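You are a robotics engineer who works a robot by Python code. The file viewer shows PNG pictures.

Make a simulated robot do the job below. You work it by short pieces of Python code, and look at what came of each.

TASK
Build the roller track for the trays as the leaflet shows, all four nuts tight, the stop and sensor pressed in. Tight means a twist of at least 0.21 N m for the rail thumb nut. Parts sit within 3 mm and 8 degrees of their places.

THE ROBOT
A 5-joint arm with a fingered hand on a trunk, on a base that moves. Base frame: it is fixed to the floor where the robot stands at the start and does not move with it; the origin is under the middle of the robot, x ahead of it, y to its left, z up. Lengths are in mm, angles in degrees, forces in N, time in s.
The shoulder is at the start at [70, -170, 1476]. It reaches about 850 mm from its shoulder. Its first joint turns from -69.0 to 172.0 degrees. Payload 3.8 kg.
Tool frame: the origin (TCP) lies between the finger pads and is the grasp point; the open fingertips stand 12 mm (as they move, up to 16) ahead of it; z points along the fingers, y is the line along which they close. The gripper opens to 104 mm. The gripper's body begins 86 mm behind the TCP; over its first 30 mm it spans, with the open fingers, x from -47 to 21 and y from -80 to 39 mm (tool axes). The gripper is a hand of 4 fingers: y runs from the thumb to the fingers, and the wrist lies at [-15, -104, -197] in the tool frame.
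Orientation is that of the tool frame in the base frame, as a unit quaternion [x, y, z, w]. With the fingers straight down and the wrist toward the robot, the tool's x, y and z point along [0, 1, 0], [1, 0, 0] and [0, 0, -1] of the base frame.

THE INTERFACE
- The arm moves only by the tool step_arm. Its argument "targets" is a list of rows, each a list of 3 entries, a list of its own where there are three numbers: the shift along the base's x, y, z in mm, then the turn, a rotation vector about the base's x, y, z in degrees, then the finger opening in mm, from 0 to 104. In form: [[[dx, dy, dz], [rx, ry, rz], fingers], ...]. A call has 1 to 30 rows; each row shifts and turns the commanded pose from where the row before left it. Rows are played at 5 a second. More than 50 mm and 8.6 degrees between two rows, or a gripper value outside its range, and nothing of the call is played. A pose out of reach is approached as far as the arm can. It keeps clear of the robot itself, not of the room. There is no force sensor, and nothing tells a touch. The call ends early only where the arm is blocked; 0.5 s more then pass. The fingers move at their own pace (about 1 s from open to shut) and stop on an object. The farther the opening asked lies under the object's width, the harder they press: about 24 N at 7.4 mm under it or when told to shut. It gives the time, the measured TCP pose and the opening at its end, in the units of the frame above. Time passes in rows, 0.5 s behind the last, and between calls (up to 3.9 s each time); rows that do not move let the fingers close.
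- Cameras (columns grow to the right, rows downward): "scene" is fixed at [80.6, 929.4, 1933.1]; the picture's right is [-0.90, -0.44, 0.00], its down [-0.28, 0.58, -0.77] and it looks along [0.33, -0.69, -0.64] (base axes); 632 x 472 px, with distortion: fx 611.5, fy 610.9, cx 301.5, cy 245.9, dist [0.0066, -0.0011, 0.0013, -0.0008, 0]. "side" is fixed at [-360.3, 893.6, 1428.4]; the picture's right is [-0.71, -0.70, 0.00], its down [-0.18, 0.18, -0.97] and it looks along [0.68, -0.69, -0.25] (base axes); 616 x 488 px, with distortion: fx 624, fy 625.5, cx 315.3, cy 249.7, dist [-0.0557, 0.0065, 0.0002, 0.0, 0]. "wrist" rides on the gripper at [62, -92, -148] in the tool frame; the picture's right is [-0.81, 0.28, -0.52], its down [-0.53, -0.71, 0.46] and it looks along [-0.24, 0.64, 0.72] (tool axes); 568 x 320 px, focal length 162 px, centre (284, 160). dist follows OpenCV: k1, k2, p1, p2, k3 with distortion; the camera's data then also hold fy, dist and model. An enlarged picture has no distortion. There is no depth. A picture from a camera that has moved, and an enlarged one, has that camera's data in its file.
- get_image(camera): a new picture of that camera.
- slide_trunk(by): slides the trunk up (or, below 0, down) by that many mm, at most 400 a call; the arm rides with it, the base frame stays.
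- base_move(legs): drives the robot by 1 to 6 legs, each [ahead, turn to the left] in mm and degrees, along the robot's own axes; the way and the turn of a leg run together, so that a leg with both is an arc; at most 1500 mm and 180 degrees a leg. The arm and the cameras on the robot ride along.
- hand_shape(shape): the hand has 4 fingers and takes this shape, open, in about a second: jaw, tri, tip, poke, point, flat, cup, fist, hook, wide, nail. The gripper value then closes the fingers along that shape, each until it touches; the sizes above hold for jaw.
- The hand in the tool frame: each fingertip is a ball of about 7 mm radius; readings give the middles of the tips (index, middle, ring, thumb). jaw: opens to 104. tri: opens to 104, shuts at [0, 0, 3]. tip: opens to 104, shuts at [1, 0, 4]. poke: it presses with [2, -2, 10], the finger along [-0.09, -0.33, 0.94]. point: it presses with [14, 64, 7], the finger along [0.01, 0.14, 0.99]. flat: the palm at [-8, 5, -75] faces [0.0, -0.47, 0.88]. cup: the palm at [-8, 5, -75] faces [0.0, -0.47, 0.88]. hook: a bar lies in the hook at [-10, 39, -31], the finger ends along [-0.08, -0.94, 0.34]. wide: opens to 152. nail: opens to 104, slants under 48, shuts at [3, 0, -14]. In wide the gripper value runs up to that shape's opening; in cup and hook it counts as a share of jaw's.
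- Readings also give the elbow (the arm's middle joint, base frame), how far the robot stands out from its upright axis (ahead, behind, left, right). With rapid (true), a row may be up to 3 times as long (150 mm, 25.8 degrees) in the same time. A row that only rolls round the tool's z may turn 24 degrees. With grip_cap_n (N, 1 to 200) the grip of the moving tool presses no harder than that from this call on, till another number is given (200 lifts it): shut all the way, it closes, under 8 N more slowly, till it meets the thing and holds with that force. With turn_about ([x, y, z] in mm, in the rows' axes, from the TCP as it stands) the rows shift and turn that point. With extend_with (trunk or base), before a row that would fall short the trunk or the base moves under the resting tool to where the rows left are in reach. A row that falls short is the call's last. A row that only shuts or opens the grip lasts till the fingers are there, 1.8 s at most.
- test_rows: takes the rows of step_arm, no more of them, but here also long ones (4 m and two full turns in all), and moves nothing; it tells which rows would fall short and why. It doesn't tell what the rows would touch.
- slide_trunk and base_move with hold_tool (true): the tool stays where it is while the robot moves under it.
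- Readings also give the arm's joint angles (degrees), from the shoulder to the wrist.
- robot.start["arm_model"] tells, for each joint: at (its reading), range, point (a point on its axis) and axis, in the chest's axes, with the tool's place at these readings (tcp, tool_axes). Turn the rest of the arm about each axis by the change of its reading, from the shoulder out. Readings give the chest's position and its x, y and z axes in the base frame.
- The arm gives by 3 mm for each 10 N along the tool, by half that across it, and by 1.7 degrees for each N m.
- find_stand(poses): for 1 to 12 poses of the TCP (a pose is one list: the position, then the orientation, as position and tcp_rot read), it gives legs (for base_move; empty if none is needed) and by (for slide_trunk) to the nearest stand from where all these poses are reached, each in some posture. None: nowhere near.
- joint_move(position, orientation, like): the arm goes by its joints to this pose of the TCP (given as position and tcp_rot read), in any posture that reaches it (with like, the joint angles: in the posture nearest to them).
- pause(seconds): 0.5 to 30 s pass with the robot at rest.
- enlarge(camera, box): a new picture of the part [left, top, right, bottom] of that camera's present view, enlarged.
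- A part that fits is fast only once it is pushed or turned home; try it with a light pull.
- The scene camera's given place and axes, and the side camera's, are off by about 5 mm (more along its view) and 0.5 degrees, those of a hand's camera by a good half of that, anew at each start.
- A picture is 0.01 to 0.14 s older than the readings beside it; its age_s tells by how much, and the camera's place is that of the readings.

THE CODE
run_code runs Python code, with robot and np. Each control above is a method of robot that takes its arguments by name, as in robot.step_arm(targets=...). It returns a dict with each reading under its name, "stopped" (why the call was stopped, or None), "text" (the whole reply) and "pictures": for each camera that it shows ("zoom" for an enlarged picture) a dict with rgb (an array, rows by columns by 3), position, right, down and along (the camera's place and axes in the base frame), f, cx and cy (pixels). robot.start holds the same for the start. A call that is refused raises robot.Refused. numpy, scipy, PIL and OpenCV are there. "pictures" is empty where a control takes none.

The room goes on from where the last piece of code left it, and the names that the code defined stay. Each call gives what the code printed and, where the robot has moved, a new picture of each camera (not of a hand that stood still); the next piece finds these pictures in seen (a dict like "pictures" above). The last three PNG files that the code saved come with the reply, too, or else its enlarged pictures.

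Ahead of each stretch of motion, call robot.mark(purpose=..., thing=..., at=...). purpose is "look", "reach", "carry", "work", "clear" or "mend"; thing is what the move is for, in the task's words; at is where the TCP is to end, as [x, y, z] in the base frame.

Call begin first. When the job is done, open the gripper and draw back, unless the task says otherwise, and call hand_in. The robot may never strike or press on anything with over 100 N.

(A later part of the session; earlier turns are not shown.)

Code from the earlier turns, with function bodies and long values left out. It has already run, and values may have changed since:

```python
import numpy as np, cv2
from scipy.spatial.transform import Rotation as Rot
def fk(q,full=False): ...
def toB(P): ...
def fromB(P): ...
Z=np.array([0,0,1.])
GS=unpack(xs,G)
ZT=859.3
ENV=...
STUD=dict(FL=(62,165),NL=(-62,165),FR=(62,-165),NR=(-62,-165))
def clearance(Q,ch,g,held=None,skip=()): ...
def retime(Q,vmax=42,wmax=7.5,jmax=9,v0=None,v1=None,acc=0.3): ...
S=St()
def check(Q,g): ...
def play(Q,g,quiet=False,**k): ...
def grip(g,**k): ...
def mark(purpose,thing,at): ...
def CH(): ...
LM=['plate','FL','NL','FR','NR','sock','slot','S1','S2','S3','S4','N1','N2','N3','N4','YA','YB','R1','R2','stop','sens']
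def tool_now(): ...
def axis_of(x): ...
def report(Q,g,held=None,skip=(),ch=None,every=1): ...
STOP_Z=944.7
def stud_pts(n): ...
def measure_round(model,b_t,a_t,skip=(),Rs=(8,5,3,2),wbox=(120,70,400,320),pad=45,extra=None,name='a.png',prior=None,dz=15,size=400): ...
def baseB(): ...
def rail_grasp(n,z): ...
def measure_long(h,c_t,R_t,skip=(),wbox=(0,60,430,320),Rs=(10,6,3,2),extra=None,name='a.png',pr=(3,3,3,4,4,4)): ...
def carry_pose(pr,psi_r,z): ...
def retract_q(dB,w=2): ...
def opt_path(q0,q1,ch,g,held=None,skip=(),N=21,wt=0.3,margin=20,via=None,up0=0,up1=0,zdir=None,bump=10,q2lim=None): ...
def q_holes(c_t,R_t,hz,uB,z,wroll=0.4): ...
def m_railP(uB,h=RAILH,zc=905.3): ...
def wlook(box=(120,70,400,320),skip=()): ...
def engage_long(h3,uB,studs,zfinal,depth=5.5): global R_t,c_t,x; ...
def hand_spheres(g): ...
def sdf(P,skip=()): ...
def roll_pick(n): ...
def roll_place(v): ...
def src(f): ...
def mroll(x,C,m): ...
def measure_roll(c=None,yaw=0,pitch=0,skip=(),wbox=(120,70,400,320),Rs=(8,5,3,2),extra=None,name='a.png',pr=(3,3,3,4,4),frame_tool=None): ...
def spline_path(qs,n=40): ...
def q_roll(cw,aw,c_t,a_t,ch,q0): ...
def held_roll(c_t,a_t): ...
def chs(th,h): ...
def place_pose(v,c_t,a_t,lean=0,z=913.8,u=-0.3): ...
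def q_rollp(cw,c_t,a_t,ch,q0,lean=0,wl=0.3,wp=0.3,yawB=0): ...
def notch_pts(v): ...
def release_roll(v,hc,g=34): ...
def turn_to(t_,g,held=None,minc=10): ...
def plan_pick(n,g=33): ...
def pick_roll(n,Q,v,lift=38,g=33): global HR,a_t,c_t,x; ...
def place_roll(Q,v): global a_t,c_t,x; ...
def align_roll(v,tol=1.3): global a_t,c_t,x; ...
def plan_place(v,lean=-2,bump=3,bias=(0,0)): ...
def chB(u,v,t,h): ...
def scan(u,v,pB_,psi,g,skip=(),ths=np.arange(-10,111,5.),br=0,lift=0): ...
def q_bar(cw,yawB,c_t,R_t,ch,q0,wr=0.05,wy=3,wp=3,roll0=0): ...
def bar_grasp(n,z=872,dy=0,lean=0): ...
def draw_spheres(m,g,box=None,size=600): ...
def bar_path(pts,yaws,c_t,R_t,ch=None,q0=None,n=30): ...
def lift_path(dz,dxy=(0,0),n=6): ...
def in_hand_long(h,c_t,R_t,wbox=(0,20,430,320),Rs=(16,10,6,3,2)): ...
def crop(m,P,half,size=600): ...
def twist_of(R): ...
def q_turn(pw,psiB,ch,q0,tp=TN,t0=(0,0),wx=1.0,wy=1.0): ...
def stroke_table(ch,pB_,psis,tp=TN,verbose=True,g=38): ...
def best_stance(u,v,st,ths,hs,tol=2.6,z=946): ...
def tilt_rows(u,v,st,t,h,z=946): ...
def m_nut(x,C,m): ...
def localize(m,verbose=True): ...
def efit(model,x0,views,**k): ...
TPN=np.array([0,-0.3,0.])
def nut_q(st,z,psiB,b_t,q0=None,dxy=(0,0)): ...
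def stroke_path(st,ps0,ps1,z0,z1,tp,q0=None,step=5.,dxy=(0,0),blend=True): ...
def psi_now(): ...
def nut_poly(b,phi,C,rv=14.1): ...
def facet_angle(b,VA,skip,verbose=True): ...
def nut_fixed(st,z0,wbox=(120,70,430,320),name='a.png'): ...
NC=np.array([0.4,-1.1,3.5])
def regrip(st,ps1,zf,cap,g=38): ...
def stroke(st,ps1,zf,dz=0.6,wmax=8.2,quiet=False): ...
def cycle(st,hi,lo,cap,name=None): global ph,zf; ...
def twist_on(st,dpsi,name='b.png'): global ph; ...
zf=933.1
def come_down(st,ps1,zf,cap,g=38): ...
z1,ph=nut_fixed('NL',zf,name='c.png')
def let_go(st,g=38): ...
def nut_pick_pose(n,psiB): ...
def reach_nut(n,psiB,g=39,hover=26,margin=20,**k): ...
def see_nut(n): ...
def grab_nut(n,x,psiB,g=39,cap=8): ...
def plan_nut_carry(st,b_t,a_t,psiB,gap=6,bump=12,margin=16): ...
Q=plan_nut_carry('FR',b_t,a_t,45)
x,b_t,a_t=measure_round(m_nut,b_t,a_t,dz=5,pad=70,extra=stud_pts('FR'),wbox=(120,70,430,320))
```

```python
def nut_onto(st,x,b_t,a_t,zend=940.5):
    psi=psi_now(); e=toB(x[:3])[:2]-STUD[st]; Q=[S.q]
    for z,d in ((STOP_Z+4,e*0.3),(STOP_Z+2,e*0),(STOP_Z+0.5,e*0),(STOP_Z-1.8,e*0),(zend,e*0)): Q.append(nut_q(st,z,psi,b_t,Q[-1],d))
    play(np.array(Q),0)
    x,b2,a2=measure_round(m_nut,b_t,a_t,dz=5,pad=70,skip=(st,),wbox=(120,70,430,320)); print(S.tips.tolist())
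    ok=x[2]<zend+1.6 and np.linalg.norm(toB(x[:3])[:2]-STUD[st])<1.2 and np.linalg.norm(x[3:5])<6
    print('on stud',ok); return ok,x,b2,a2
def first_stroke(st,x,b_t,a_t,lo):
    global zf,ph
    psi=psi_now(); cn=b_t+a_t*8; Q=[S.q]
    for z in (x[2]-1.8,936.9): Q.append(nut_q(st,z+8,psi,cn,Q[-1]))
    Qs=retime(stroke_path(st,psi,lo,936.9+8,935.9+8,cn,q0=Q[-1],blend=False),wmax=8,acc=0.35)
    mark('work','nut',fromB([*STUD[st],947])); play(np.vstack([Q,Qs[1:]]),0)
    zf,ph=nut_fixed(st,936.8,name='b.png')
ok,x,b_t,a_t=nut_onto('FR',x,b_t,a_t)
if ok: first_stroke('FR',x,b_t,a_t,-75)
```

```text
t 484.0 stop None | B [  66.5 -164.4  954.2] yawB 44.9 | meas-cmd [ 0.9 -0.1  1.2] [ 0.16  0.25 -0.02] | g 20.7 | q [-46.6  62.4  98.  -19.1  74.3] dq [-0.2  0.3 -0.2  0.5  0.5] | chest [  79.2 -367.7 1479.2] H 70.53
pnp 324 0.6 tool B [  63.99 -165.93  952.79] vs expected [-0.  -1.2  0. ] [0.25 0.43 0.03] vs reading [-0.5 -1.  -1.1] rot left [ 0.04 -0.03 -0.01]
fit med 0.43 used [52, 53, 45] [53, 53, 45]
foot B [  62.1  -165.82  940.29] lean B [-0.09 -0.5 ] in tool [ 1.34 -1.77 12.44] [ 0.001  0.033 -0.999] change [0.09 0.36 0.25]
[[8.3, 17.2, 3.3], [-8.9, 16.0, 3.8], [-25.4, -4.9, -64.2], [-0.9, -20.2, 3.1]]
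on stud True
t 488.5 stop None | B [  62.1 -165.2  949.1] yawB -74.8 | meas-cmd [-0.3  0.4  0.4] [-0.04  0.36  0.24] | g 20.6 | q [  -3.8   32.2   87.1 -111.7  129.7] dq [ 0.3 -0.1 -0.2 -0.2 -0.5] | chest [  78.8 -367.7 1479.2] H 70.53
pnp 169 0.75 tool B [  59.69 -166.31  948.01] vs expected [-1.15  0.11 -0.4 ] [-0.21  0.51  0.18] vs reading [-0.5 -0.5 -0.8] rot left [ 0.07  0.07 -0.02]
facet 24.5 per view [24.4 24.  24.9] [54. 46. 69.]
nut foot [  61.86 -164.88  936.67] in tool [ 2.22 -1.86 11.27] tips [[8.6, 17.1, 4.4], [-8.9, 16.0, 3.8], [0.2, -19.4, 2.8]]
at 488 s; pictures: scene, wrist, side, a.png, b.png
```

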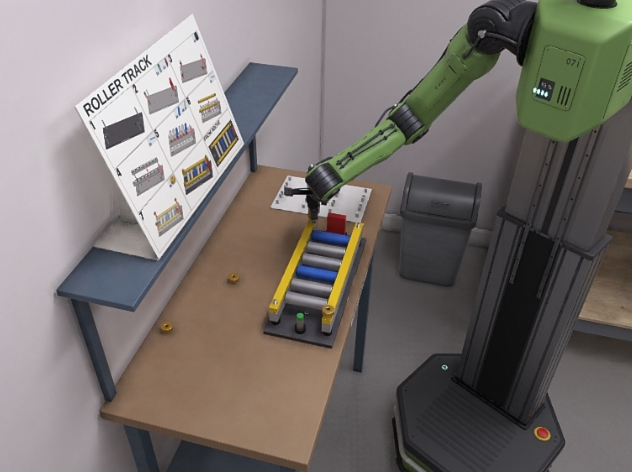

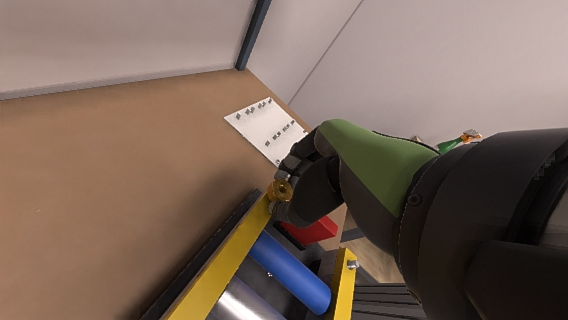

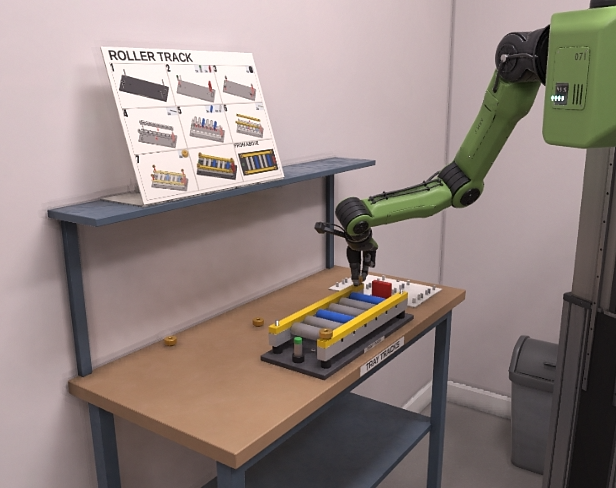

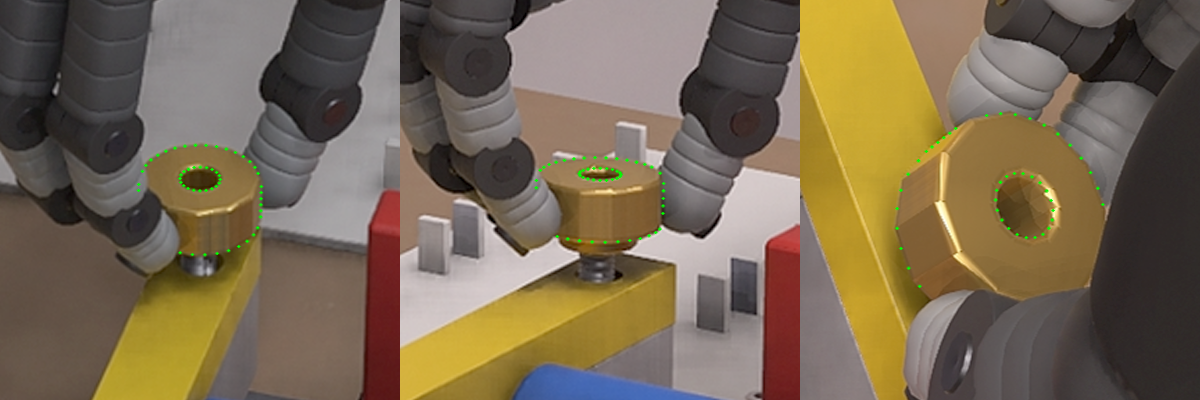

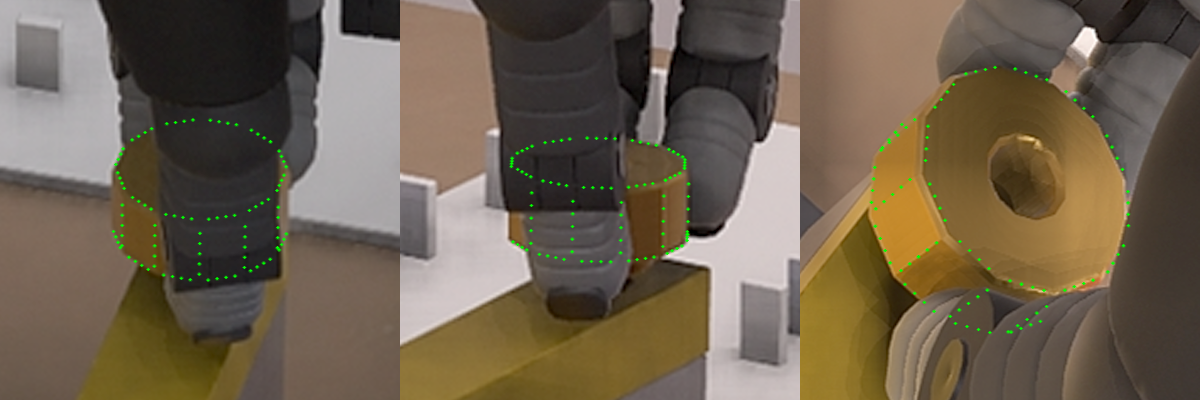

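```python
NC=np.array([0.4,-1.1,3.1])
def cycle(st,hi,lo,cap,name=None,g=38):
    global zf,ph,turned
    regrip(st,hi,zf,cap,g); stroke(st,lo,zf,dz=0.45,quiet=True)
    z0,p0=zf,ph; zm,ph=nut_fixed(st,zf-0.45,name=name); exp=hi-lo; d=(p0-ph-exp+15)%30-15; turned+=exp+d
    zf=0.5*zm+0.5*(z0-(exp+d)/360*1.25)
    print(f'== t {S.r["clock"]} z {zm:.2f} (filtered {zf:.2f}) facet step {(p0-ph)%30:.1f} (if free: {exp+d:.0f} of {exp}) total {turned:.0f}'); return d,zm-z0
turned=120
for i in range(4):
    d,dz=cycle('FR',58,-77,10,name='abc'[i%3]+'.png',g=36)
    if abs(d+3)>9: break
```

```text
pnp 167 0.75 tool B [  61.74 -166.9   949.45] vs expected [ 0.06 -1.04  0.07] [ 0.04 -0.04 -0.1 ] vs reading [-0.4 -1.   0.1] rot left [ 0.09  0.08 -0.03]
facet 12.5 per view [10.7 12.5 13.6] [50. 38. 78.]
nut foot [  61.76 -164.92  936.32] in tool [-0.01 -3.23 12.88] tips [[9.3, 13.6, 4.3], [-9.0, 13.6, 3.6], [-0.6, -19.9, 2.9]]
== t 499.5 z 936.32 (filtered 936.26) facet step 12.0 (if free: 132 of 135) total 252
pnp 167 0.74 tool B [  61.4  -165.31  949.61] vs expected [-0.27  0.55  0.63] [-0.01  0.25 -0.04] vs reading [-0.9 -1.4 -0.4] rot left [ 0.11  0.09 -0.03]
facet 4.1 per view [3.8 4.4 4.3] [59.  7. 51.]
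nut foot [  61.86 -164.9   935.88] in tool [ 0.11 -1.66 13.64] tips [[9.0, 17.0, 2.6], [-9.7, 15.8, 3.3], [0.2, -19.4, 2.7]]
== t 511.6 z 935.88 (filtered 935.85) facet step 8.4 (if free: 128 of 135) total 380
pnp 167 0.74 tool B [  59.75 -165.95  948.48] vs expected [-1.93 -0.09 -0.09] [0.18 0.19 0.28] vs reading [-0.9 -2.  -0.7] rot left [ 0.08  0.07 -0.02]
facet 20.7 per view [20.3 19.8 21.7] [49. 50. 69.]
nut foot [  61.76 -164.82  935.4 ] in tool [ 1.78 -1.89 13.03] tips [[9.0, 17.0, 2.6], [-9.1, 14.8, 3.8], [0.3, -18.5, 2.6]]
== t 522.8 z 935.40 (filtered 935.39) facet step 13.4 (if free: 133 of 135) total 514
pnp 164 0.74 tool B [  63.05 -167.73  948.29] vs expected [ 1.37 -1.86  0.18] [-0.08 -0.17 -0.27] vs reading [ 0.4 -0.4 -0.9] rot left [ 0.08  0.07 -0.02]
facet 11.4 per view [ 8.3 13.3 13. ] [61. 37. 70.]
nut foot [  61.75 -164.85  934.98] in tool [-1.12 -4.41 12.89] tips [[8.8, 13.2, 4.1], [-8.5, 13.7, 4.4], [-1.5, -20.9, 3.0]]
== t 534.1 z 934.98 (filtered 934.96) facet step 9.3 (if free: 129 of 135) total 643
at 534 s; pictures: scene, wrist, side, b.png, c.png, a.png
```

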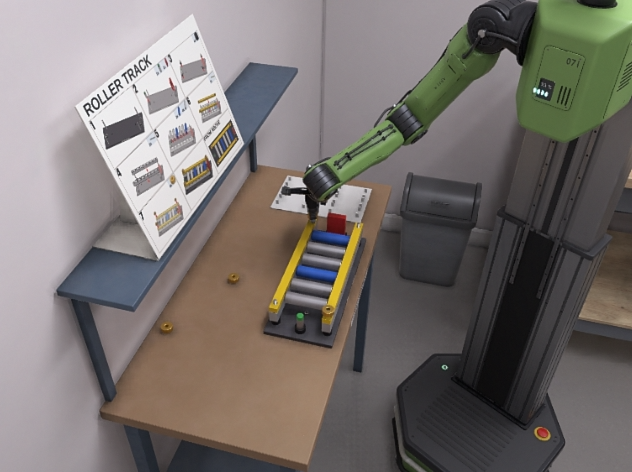

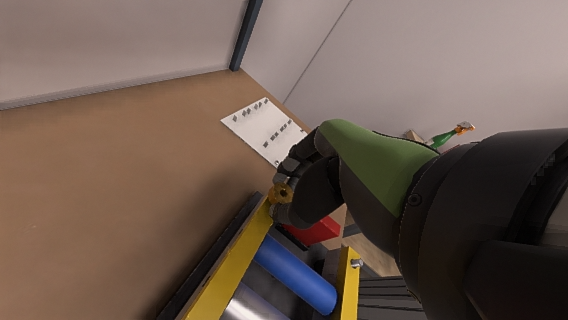

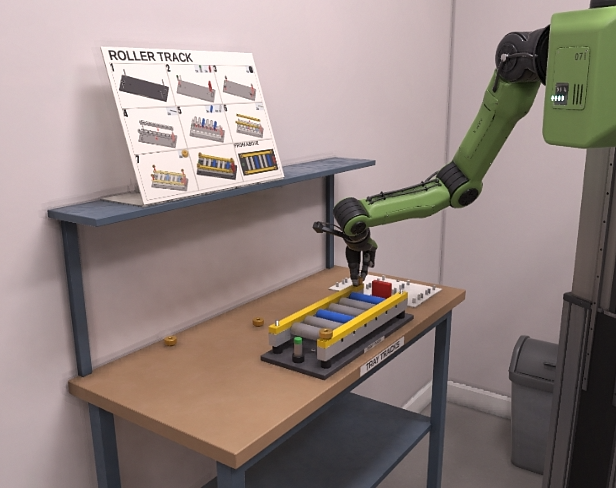

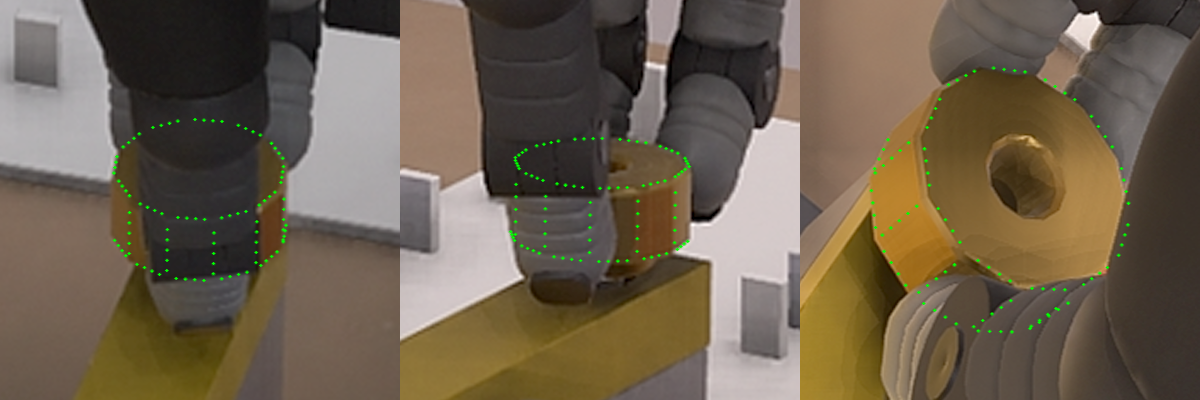

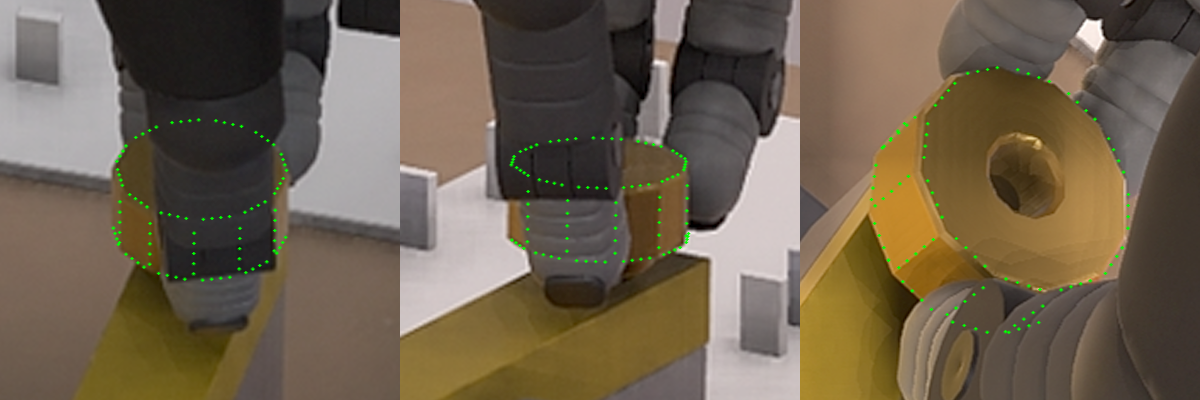

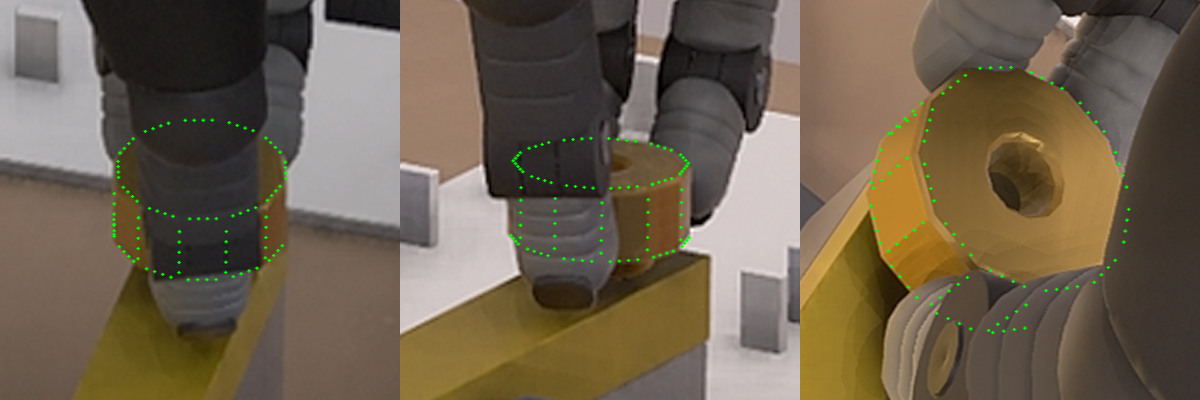

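```python
lk=S.looks[-2]; p,R=fk(lk['q']); che_prev=lk['pt']-CH()[1]@p
S.q=(S.q+S.log[-1]['q'])/2; S.che=((CH()[0]+che_prev)/2,CH()[1])
_nut_fixed=nut_fixed
def nut_fixed(st,z0,wbox=(120,70,430,320),name='a.png',gain=0.35):
    q0,c0=S.q.copy(),CH()[0].copy(); r=_nut_fixed(st,z0,wbox,name)
    S.q=q0+(S.q-q0)*gain; S.che=(c0+(CH()[0]-c0)*gain,CH()[1]); return r
for i in range(4):
    d,dz=cycle('FR',58,-77,10,name='abc'[i%3]+'.png',g=36)
    if abs(d+3)>9 or zf<933.45: break
```

```text
pnp 166 0.74 tool B [  60.85 -167.73  947.74] vs expected [-0.83 -1.87  0.07] [-0.24  0.29  0.32] vs reading [-1.1 -0.6 -1. ] rot left [ 0.12  0.11 -0.04]
facet 28.9 per view [ 1.1 24.2  0.3] [49. 47. 58.]
nut foot [  61.86 -165.03  934.31] in tool [ 1.23 -3.74 13.17] tips [[9.8, 14.6, 4.9], [-10.0, 12.6, 3.8], [-0.5, -20.9, 2.0]]
== t 545.2 z 934.31 (filtered 934.40) facet step 12.5 (if free: 133 of 135) total 776
pnp 164 0.74 tool B [  61.89 -166.46  947.89] vs expected [ 0.21 -0.59  0.77] [-0.01  0.06 -0.06] vs reading [-0.8 -0.9 -0.4] rot left [ 0.14  0.13 -0.04]
facet 13.9 per view [11.5 14.7 15.2] [59. 35. 78.]
nut foot [  61.69 -164.88  934.03] in tool [-0.3  -2.94 13.64] tips [[9.0, 15.3, 5.1], [-8.9, 14.4, 3.8], [0.4, -19.9, 2.1]]
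== t 555.6 z 934.03 (filtered 933.98) facet step 15.0 (if free: 135 of 135) total 911
pnp 164 0.75 tool B [  61.83 -166.31  947.29] vs expected [ 0.15 -0.44  0.6 ] [-0.    0.14 -0.17] vs reading [-1.1 -1.9 -1. ] rot left [ 0.15  0.14 -0.05]
facet 7.4 per view [ 6.7 26.4  8.4] [68.  4. 60.]
nut foot [  61.82 -164.97  933.58] in tool [-0.16 -2.65 13.52] tips [[9.1, 15.1, 4.4], [-8.8, 14.4, 3.6], [-1.5, -20.3, 3.1]]
== t 567.2 z 933.58 (filtered 933.56) facet step 6.5 (if free: 126 of 135) total 1037
pnp 159 0.76 tool B [  64.82 -166.24  947.1 ] vs expected [ 3.14 -0.37  0.83] [ 0.09 -0.17 -0.39] vs reading [-1.  -1.2 -0.5] rot left [ 0.08  0.07 -0.02]
facet 15.9 per view [15.5 15.8 16.3] [47. 31. 62.]
nut foot [  61.69 -164.82  933.33] in tool [-3.26 -3.39 13.4 ] tips [[8.1, 13.1, 3.8], [-8.8, 15.9, 4.6], [2.7, -20.5, 1.8]]
== t 578.1 z 933.33 (filtered 933.20) facet step 21.5 (if free: 141 of 135) total 1179
at 578 s; pictures: scene, wrist, side, b.png, c.png, a.png
```

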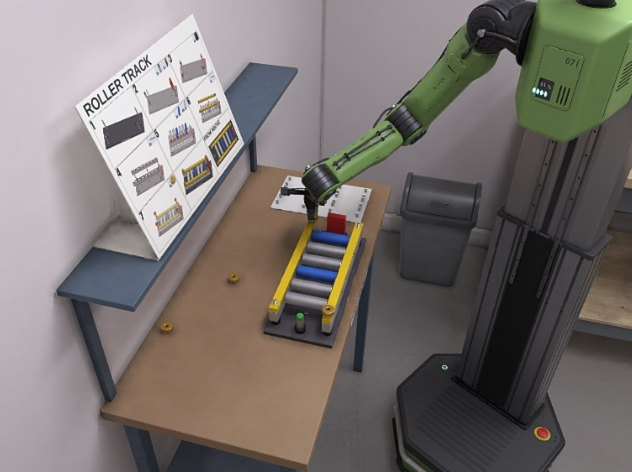

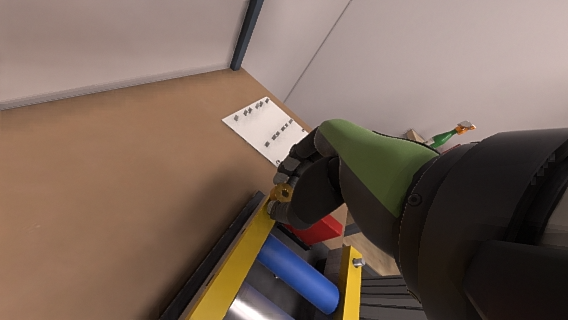

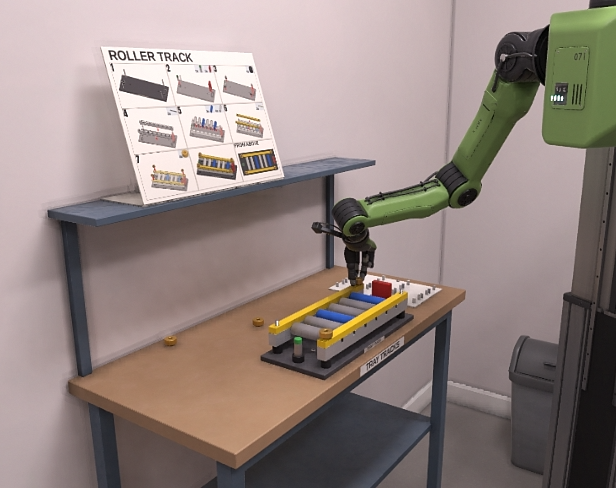

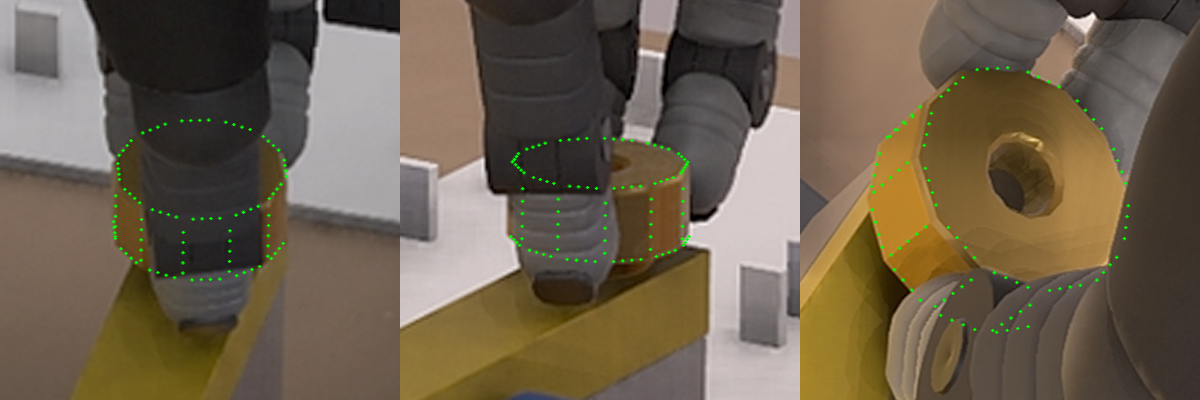

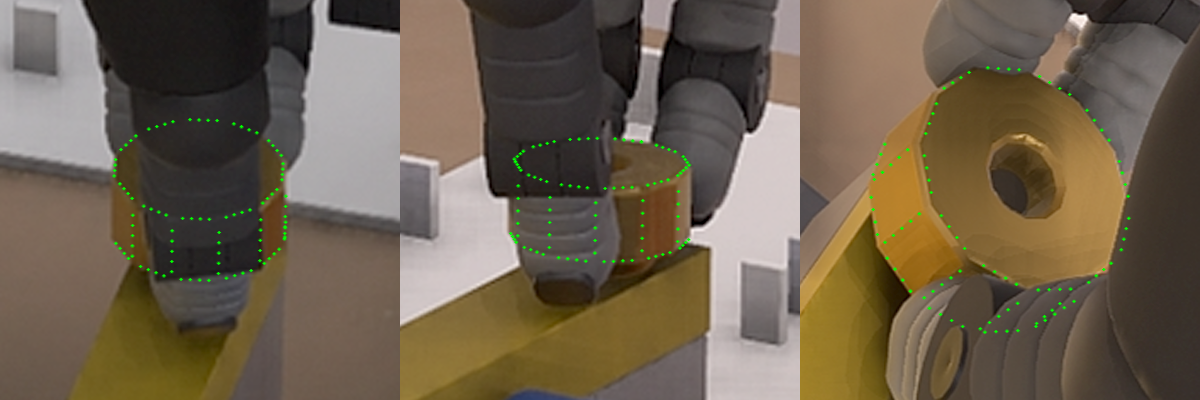

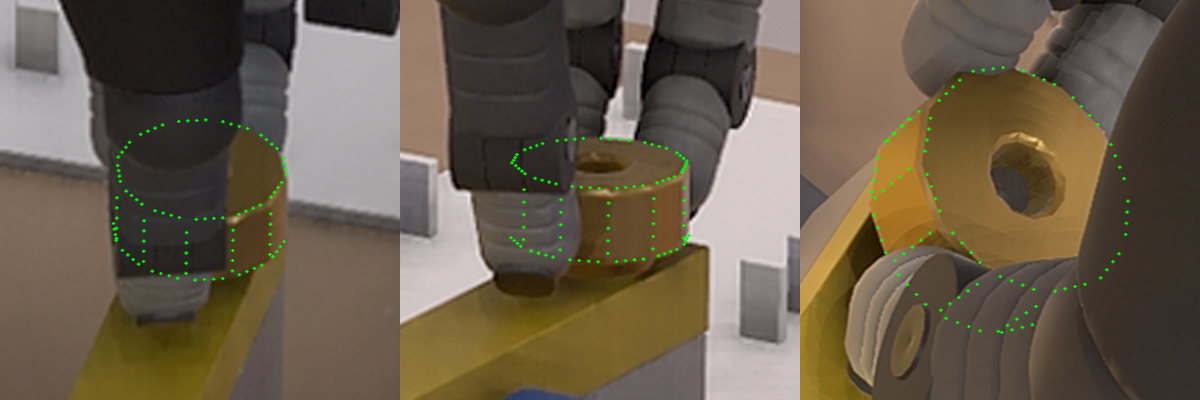

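```python
zf=933.2
regrip('FR',2,zf,20,g=36); z1,ph1=nut_fixed('FR',zf,name='c.png',gain=0.0); print('facet',ph,'->',ph1); ph=ph1
def twist_on(st,dpsi,name='b.png'):
    global ph
    ps=psi_now()
    play(retime(stroke_path(st,ps,ps-dpsi,zf+10,zf+10,NC),wmax=6,acc=0.4),0)
    z1,ph1=nut_fixed(st,zf,name=name,gain=0.0); stp=(ph-ph1+3)%30-3
    lag=twist_of(S.Rv)[0]-twist_of(tool_now()[1])[0]
    print('== step',round(stp,1),'of',dpsi,'z',round(z1,2),'yaw lag',round(lag,2)); ph=ph1; return stp
twist_on('FR',26)
```

```text
pnp 194 0.69 tool B [  64.81 -164.03  947.09] vs expected [1.76 1.33 0.77] [-0.13 -0.52 -0.42] vs reading [-0.1  1.3 -0.3] rot left [ 0.05 -0.25 -0.01]
facet 18.1 per view [17.5 17.9 18.6] [46. 46. 73.]
nut foot [  61.9  -164.74  933.36] in tool [-0.57 -3.26 13.66] tips [[8.1, 13.1, 3.8], [-9.0, 14.1, 3.7], [0.4, -21.4, 3.0]]
facet 15.929403069165863 -> 18.093770952576534
t 585.1 stop None | B [  66.8 -164.7  947.9] yawB -24.3 | meas-cmd [ 2.8 -0.   1.8] [ 0.26 -0.13 -0.3 ] | g 16.4 | q [-23.8  41.3 102.8 -80.9 101.5] dq [ 0.2  0.2 -0.  -0.1  0.2] | chest [  79.  -366.7 1480. ] H 70.54
pnp 130 0.82 tool B [  64.95 -164.98  946.45] vs expected [2.15 0.82 0.14] [ 0.51 -0.27 -0.05] vs reading [-0.   0.4 -1.2] rot left [0.   0.01 0.  ]
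facet 8.4 per view [7.7 8.1 8.9] [31. 42. 71.]
nut foot [  61.71 -165.11  933.31] in tool [-1.57 -3.11 13.07] tips [[8.8, 11.6, 4.3], [-7.4, 15.2, 4.4], [-3.9, -20.2, 2.0]]
== step 9.7 of 26 z 933.31 yaw lag -0.07
at 585 s; pictures: scene, wrist, side, c.png, b.png
```

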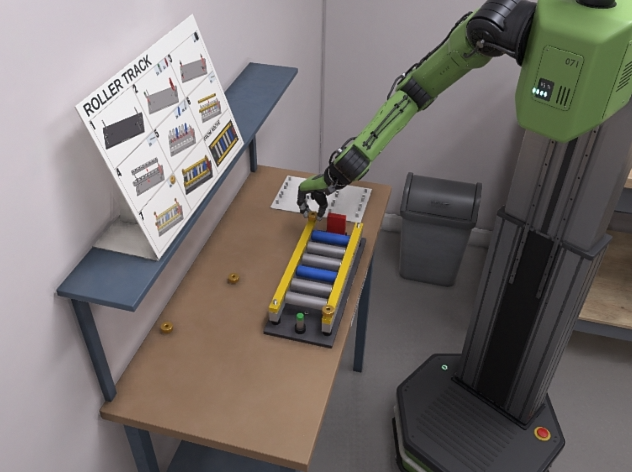

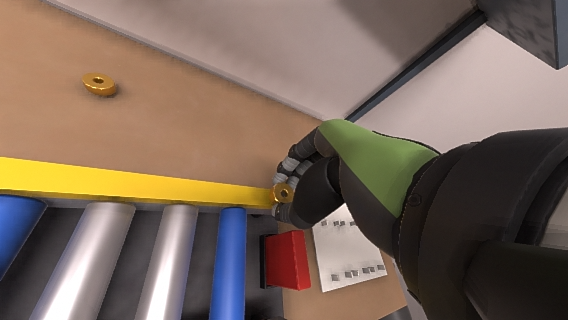

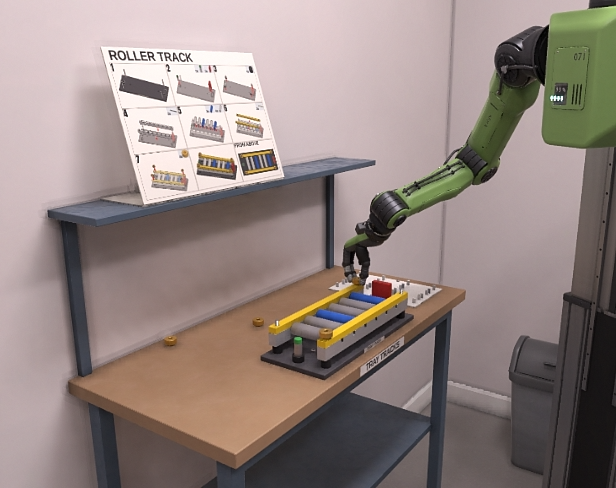

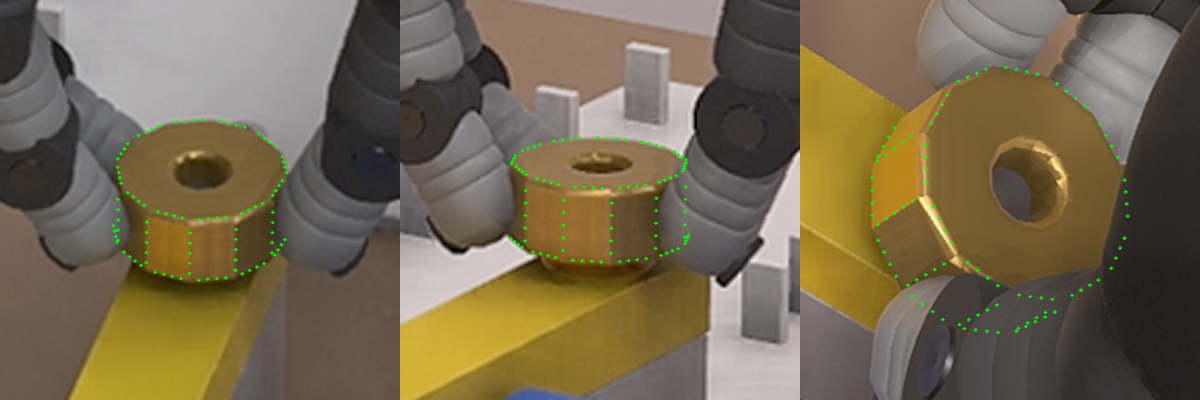

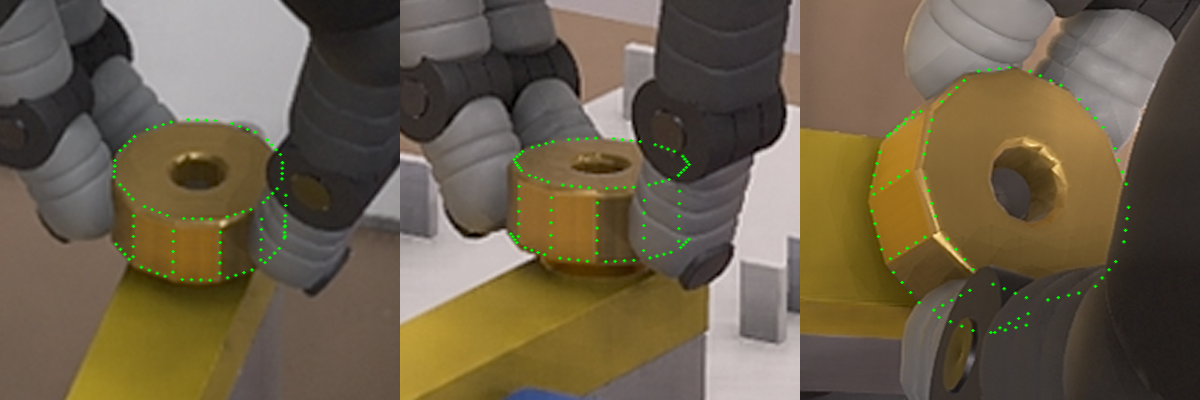

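```python
twist_on('FR',22)
```

```text
t 586.9 stop None | B [  70.3 -162.8  946.4] yawB -46.2 | meas-cmd [4.  2.1 1.2] [ 0.18 -0.3  -0.18] | g 17.1 | q [-14.7  36.7  97.5 -95.8 112.5] dq [ 0.8  0.1 -0.4 -0.1 -0.1] | chest [  81.8 -366.  1479.6] H 70.54
pnp 147 0.78 tool B [  66.88 -164.21  946.34] vs expected [4.46 1.81 0.02] [ 0.12 -0.13  0.04] vs reading [-1.4 -1.   0.2] rot left [-0. -0.  0.]
facet 21.8 per view [ 3.8 17.5 28.3] [12. 45. 29.]
nut foot [  61.91 -164.98  933.16] in tool [-4.18 -3.23 13.08] tips [[8.1, 10.8, 2.9], [-9.3, 15.2, 3.6], [9.7, -13.5, 1.1]]
== step 16.6 of 22 z 933.16 yaw lag 0.04
at 587 s; pictures: scene, wrist, side, b.png
```

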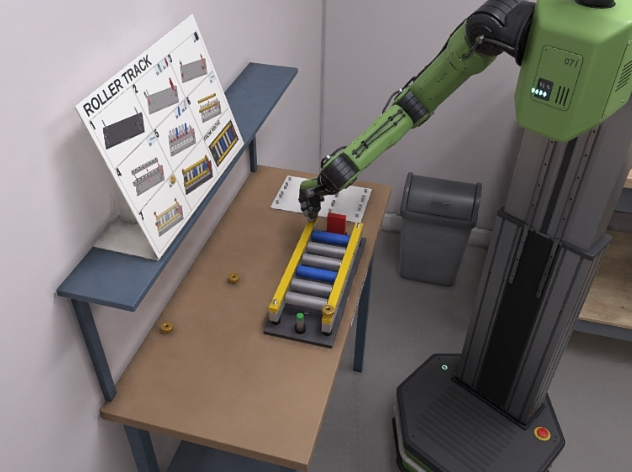

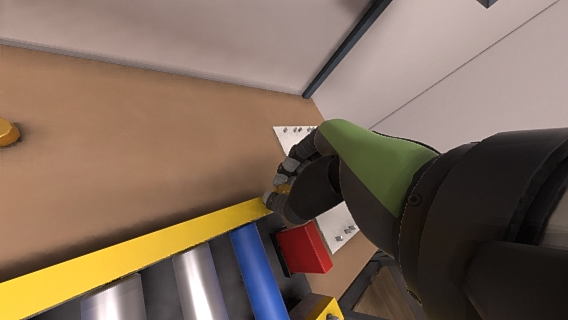

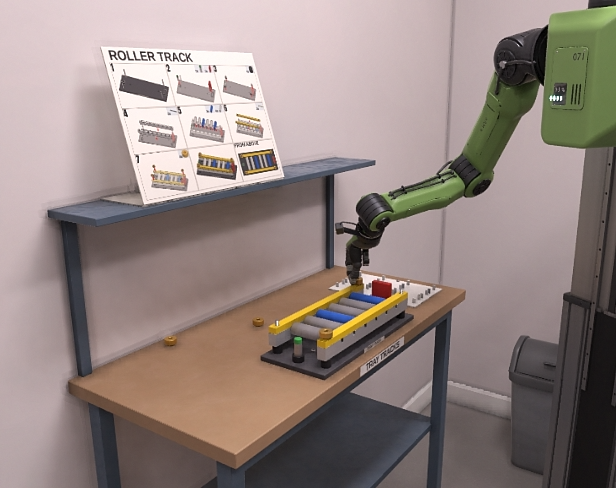

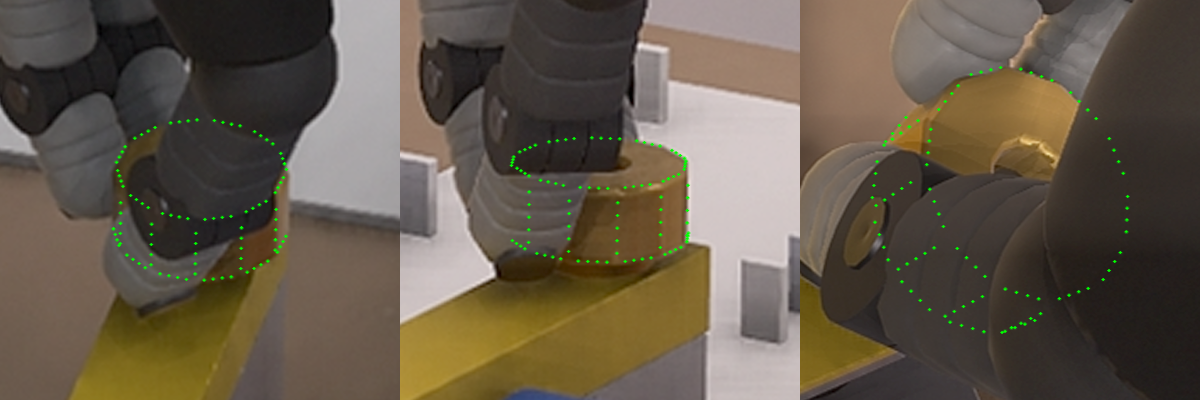

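```python
def spring(st,g=36,name='b.png'):
    R0,p0=S.Rv.copy(),S.pv.copy(); grip(g)
    z1,ph1=nut_fixed(st,zf,name=name,gain=1.0); dr=np.degrees(Rot.from_matrix(R0.T@S.Rv).as_rotvec())
    print('== spring back, tool axes: rot',dr.round(2),'shift',(R0.T@(S.pv-p0)).round(2),'->',round(dr[2]/1.7,2),'N m; facet',round(ph1,1),'was',round(ph,1)); return ph1
ph=spring('FR')
```

```text
t 588.3 stop None | B [  65.6 -164.2  947.5] yawB -46.4 | meas-cmd [1.8 2.1 1. ] [ 0.05 -0.   -0.42] | g 35.3 | q [-15.   36.6  97.7 -96.  112.6] dq [ 0.5 -0.  -0.2 -0.3  0. ] | chest [  78.8 -368.3 1479.9] H 70.53
tips [[8.9, 24.9, 3.7], [-9.4, 25.2, 3.2], [-25.3, -6.4, -55.9], [0.7, -26.0, 3.2]]
pnp 147 0.79 tool B [  62.94 -165.35  946.94] vs expected [0.53 0.67 0.62] [ 0.17 -0.27 -0.29] vs reading [-0.8 -0.6 -0.3] rot left [-0.07 -0.12  0.01]
facet 25.9 per view [23.3 27.9 24.7] [29. 71. 60.]
nut foot [  62.14 -165.1   933.16] in tool [-0.51 -1.07 13.75] tips [[8.9, 24.9, 3.7], [-9.4, 25.2, 3.2], [0.7, -26.0, 3.2]]
== spring back, tool axes: rot [-0.08  0.11  0.33] shift [-3.62 -1.9  -0.67] -> 0.2 N m; facet 25.9 was 21.8
at 588 s; pictures: scene, wrist, side, b.png
```

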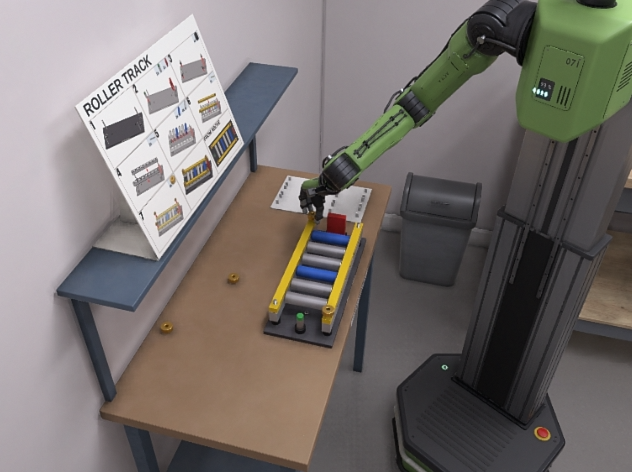

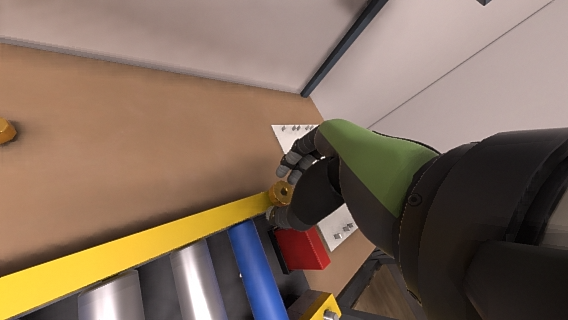

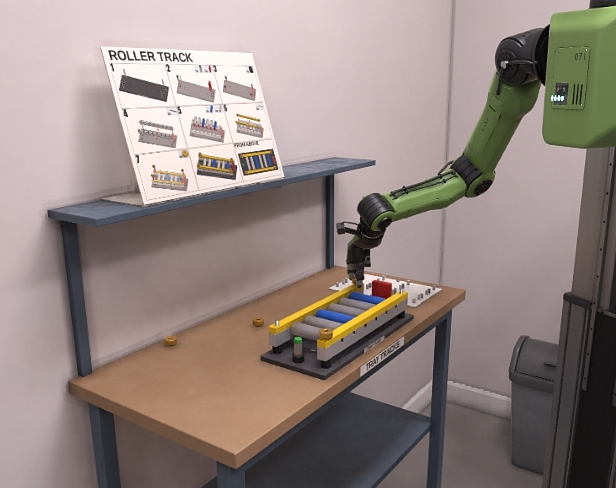

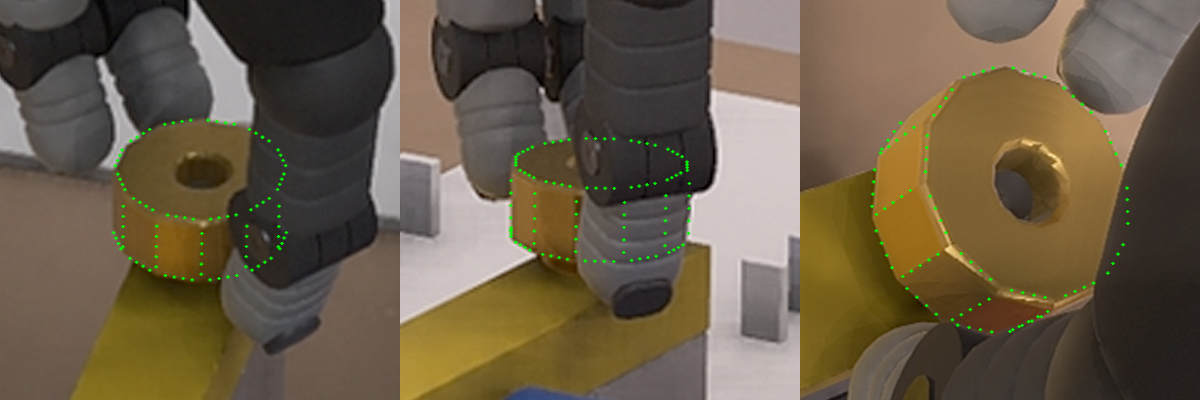

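```python
NC_run=np.array([0.4,-1.1,3.1]); NC_tight=np.array([2.6,-0.6,3.0]); NC=NC_tight
mark('work','nut',fromB([62,-165,946]))
Qb=retime(stroke_path('FR',psi_now(),10,zf+10,zf+10,NC),wmax=8.2,acc=0.4); print(clearance(Qb,CH(),35,None,('FR','barF')))
regrip('FR',10,zf,24,g=35); z1,ph1=nut_fixed('FR',zf,name='c.png',gain=0.0); print('facet',ph,'->',ph1); ph=ph1
twist_on('FR',28)
```

```text
(2.8, 'stop', 8, 13)
pnp 212 0.67 tool B [  63.86 -166.33  947.01] vs expected [0.89 1.14 0.8 ] [-0.28 -0.44  0.19] vs reading [-0.4  0.6 -0.7] rot left [ 0.06 -0.16 -0.  ]
facet 24.6 per view [24.2 24.5 25.1] [51. 54. 65.]
nut foot [  61.84 -164.7   933.31] in tool [ 2.05 -2.04 13.64] tips [[9.6, 15.7, 5.1], [-8.4, 13.7, 4.0], [0.3, -19.9, 3.2]]
facet 25.87290982391286 -> 24.63862553954757
t 593.7 stop None | B [  64.5 -165.7  947.3] yawB -17.8 | meas-cmd [ 0.7 -0.3  1. ] [-0.09 -0.16  0.21] | g 12.5 | q [-26.7  42.9 103.8 -76.1  98.8] dq [ 0.   0.2  0.1  0.  -0. ] | chest [  78.9 -366.3 1479.9] H 70.54
pnp 145 0.74 tool B [  63.26 -167.31  945.96] vs expected [ 1.54  0.33 -0.24] [ 0.26 -0.23  0.33] vs reading [ 0.8 -0.8 -1. ] rot left [-0.01 -0.07 -0.  ]
facet 22.9 per view [22.3 22.5 23.6] [39. 37. 54.]
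nut foot [  61.79 -165.07  933.22] in tool [ 1.63 -2.29 12.72] tips [[11.7, 12.4, 4.0], [-8.8, 13.4, 3.3], [-4.7, -17.8, 2.7]]
== step 1.7 of 28 z 933.22 yaw lag 0.32
at 594 s; pictures: scene, wrist, side, c.png, b.png
```

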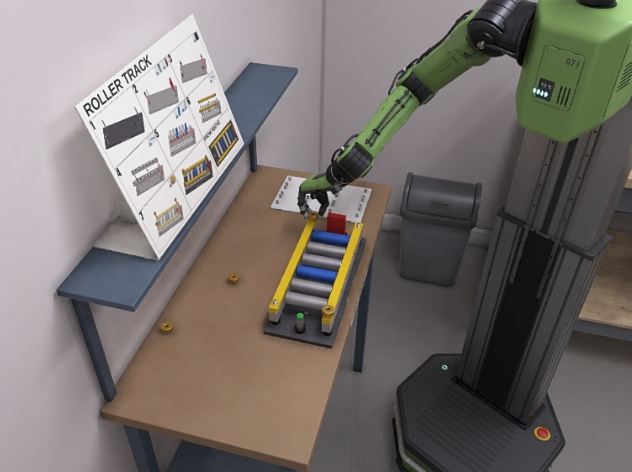

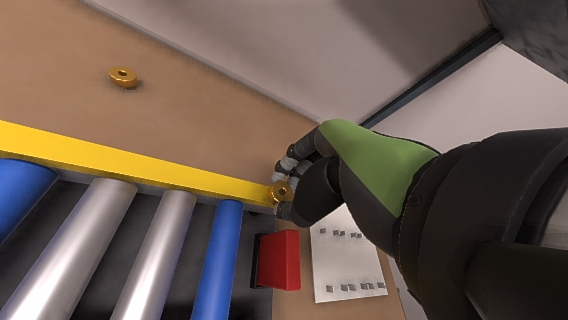

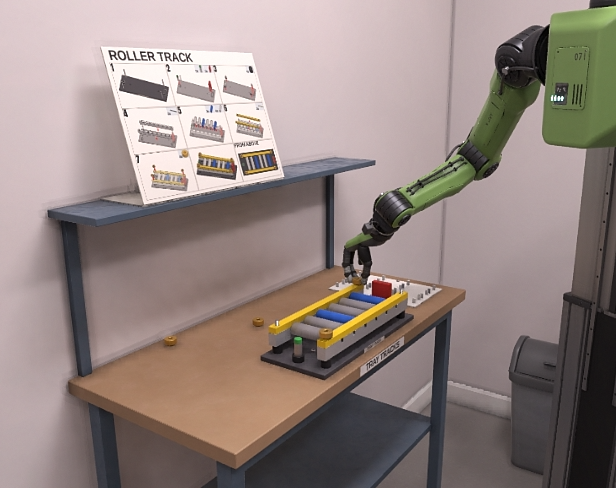

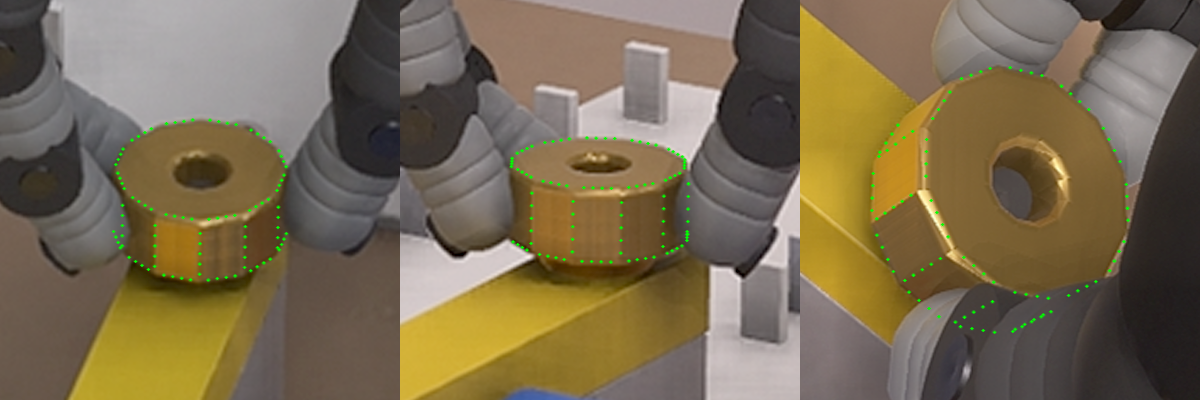

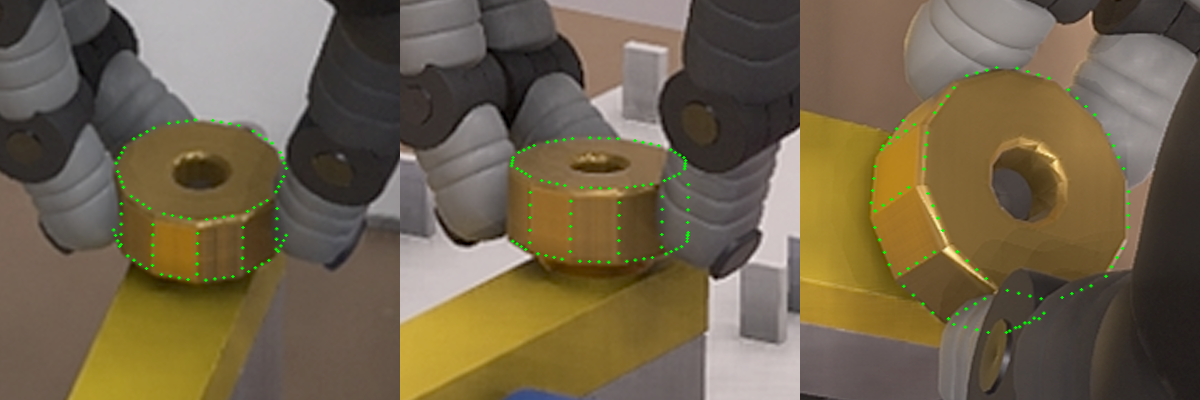

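```python
twist_on('FR',16)
```

```text
t 595.2 stop None | B [  59.6 -174.9  945.2] yawB -34.5 | meas-cmd [-0.2 -7.6 -1.5] [-1.23  0.12 -0.5 ] | g 10.0 | q [-20.6  38.9 101.  -88.8 106.2] dq [-0.1 -0.1 -0.2 -0.9 -0.2] | chest [  76.6 -370.3 1479.3] H 70.51
pnp 137 0.76 tool B [  57.64 -175.46  945.34] vs expected [-3.36 -8.   -0.86] [-0.82 -0.03 -0.43] vs reading [-0.1  0.1  0.4] rot left [ 0.02  0.05 -0.  ]
facet 25.8 per view [25.3 26.6 25.7] [36. 34. 73.]
nut foot [  62.11 -165.13  933.  ] in tool [11.19 -2.44 12.16] tips [[12.8, 14.6, 5.2], [-10.9, -0.2, -2.9], [-1.0, -15.5, 2.2]]
== step -2.9 of 16 z 933.0 yaw lag -0.4
at 595 s; pictures: scene, wrist, side, b.png
```

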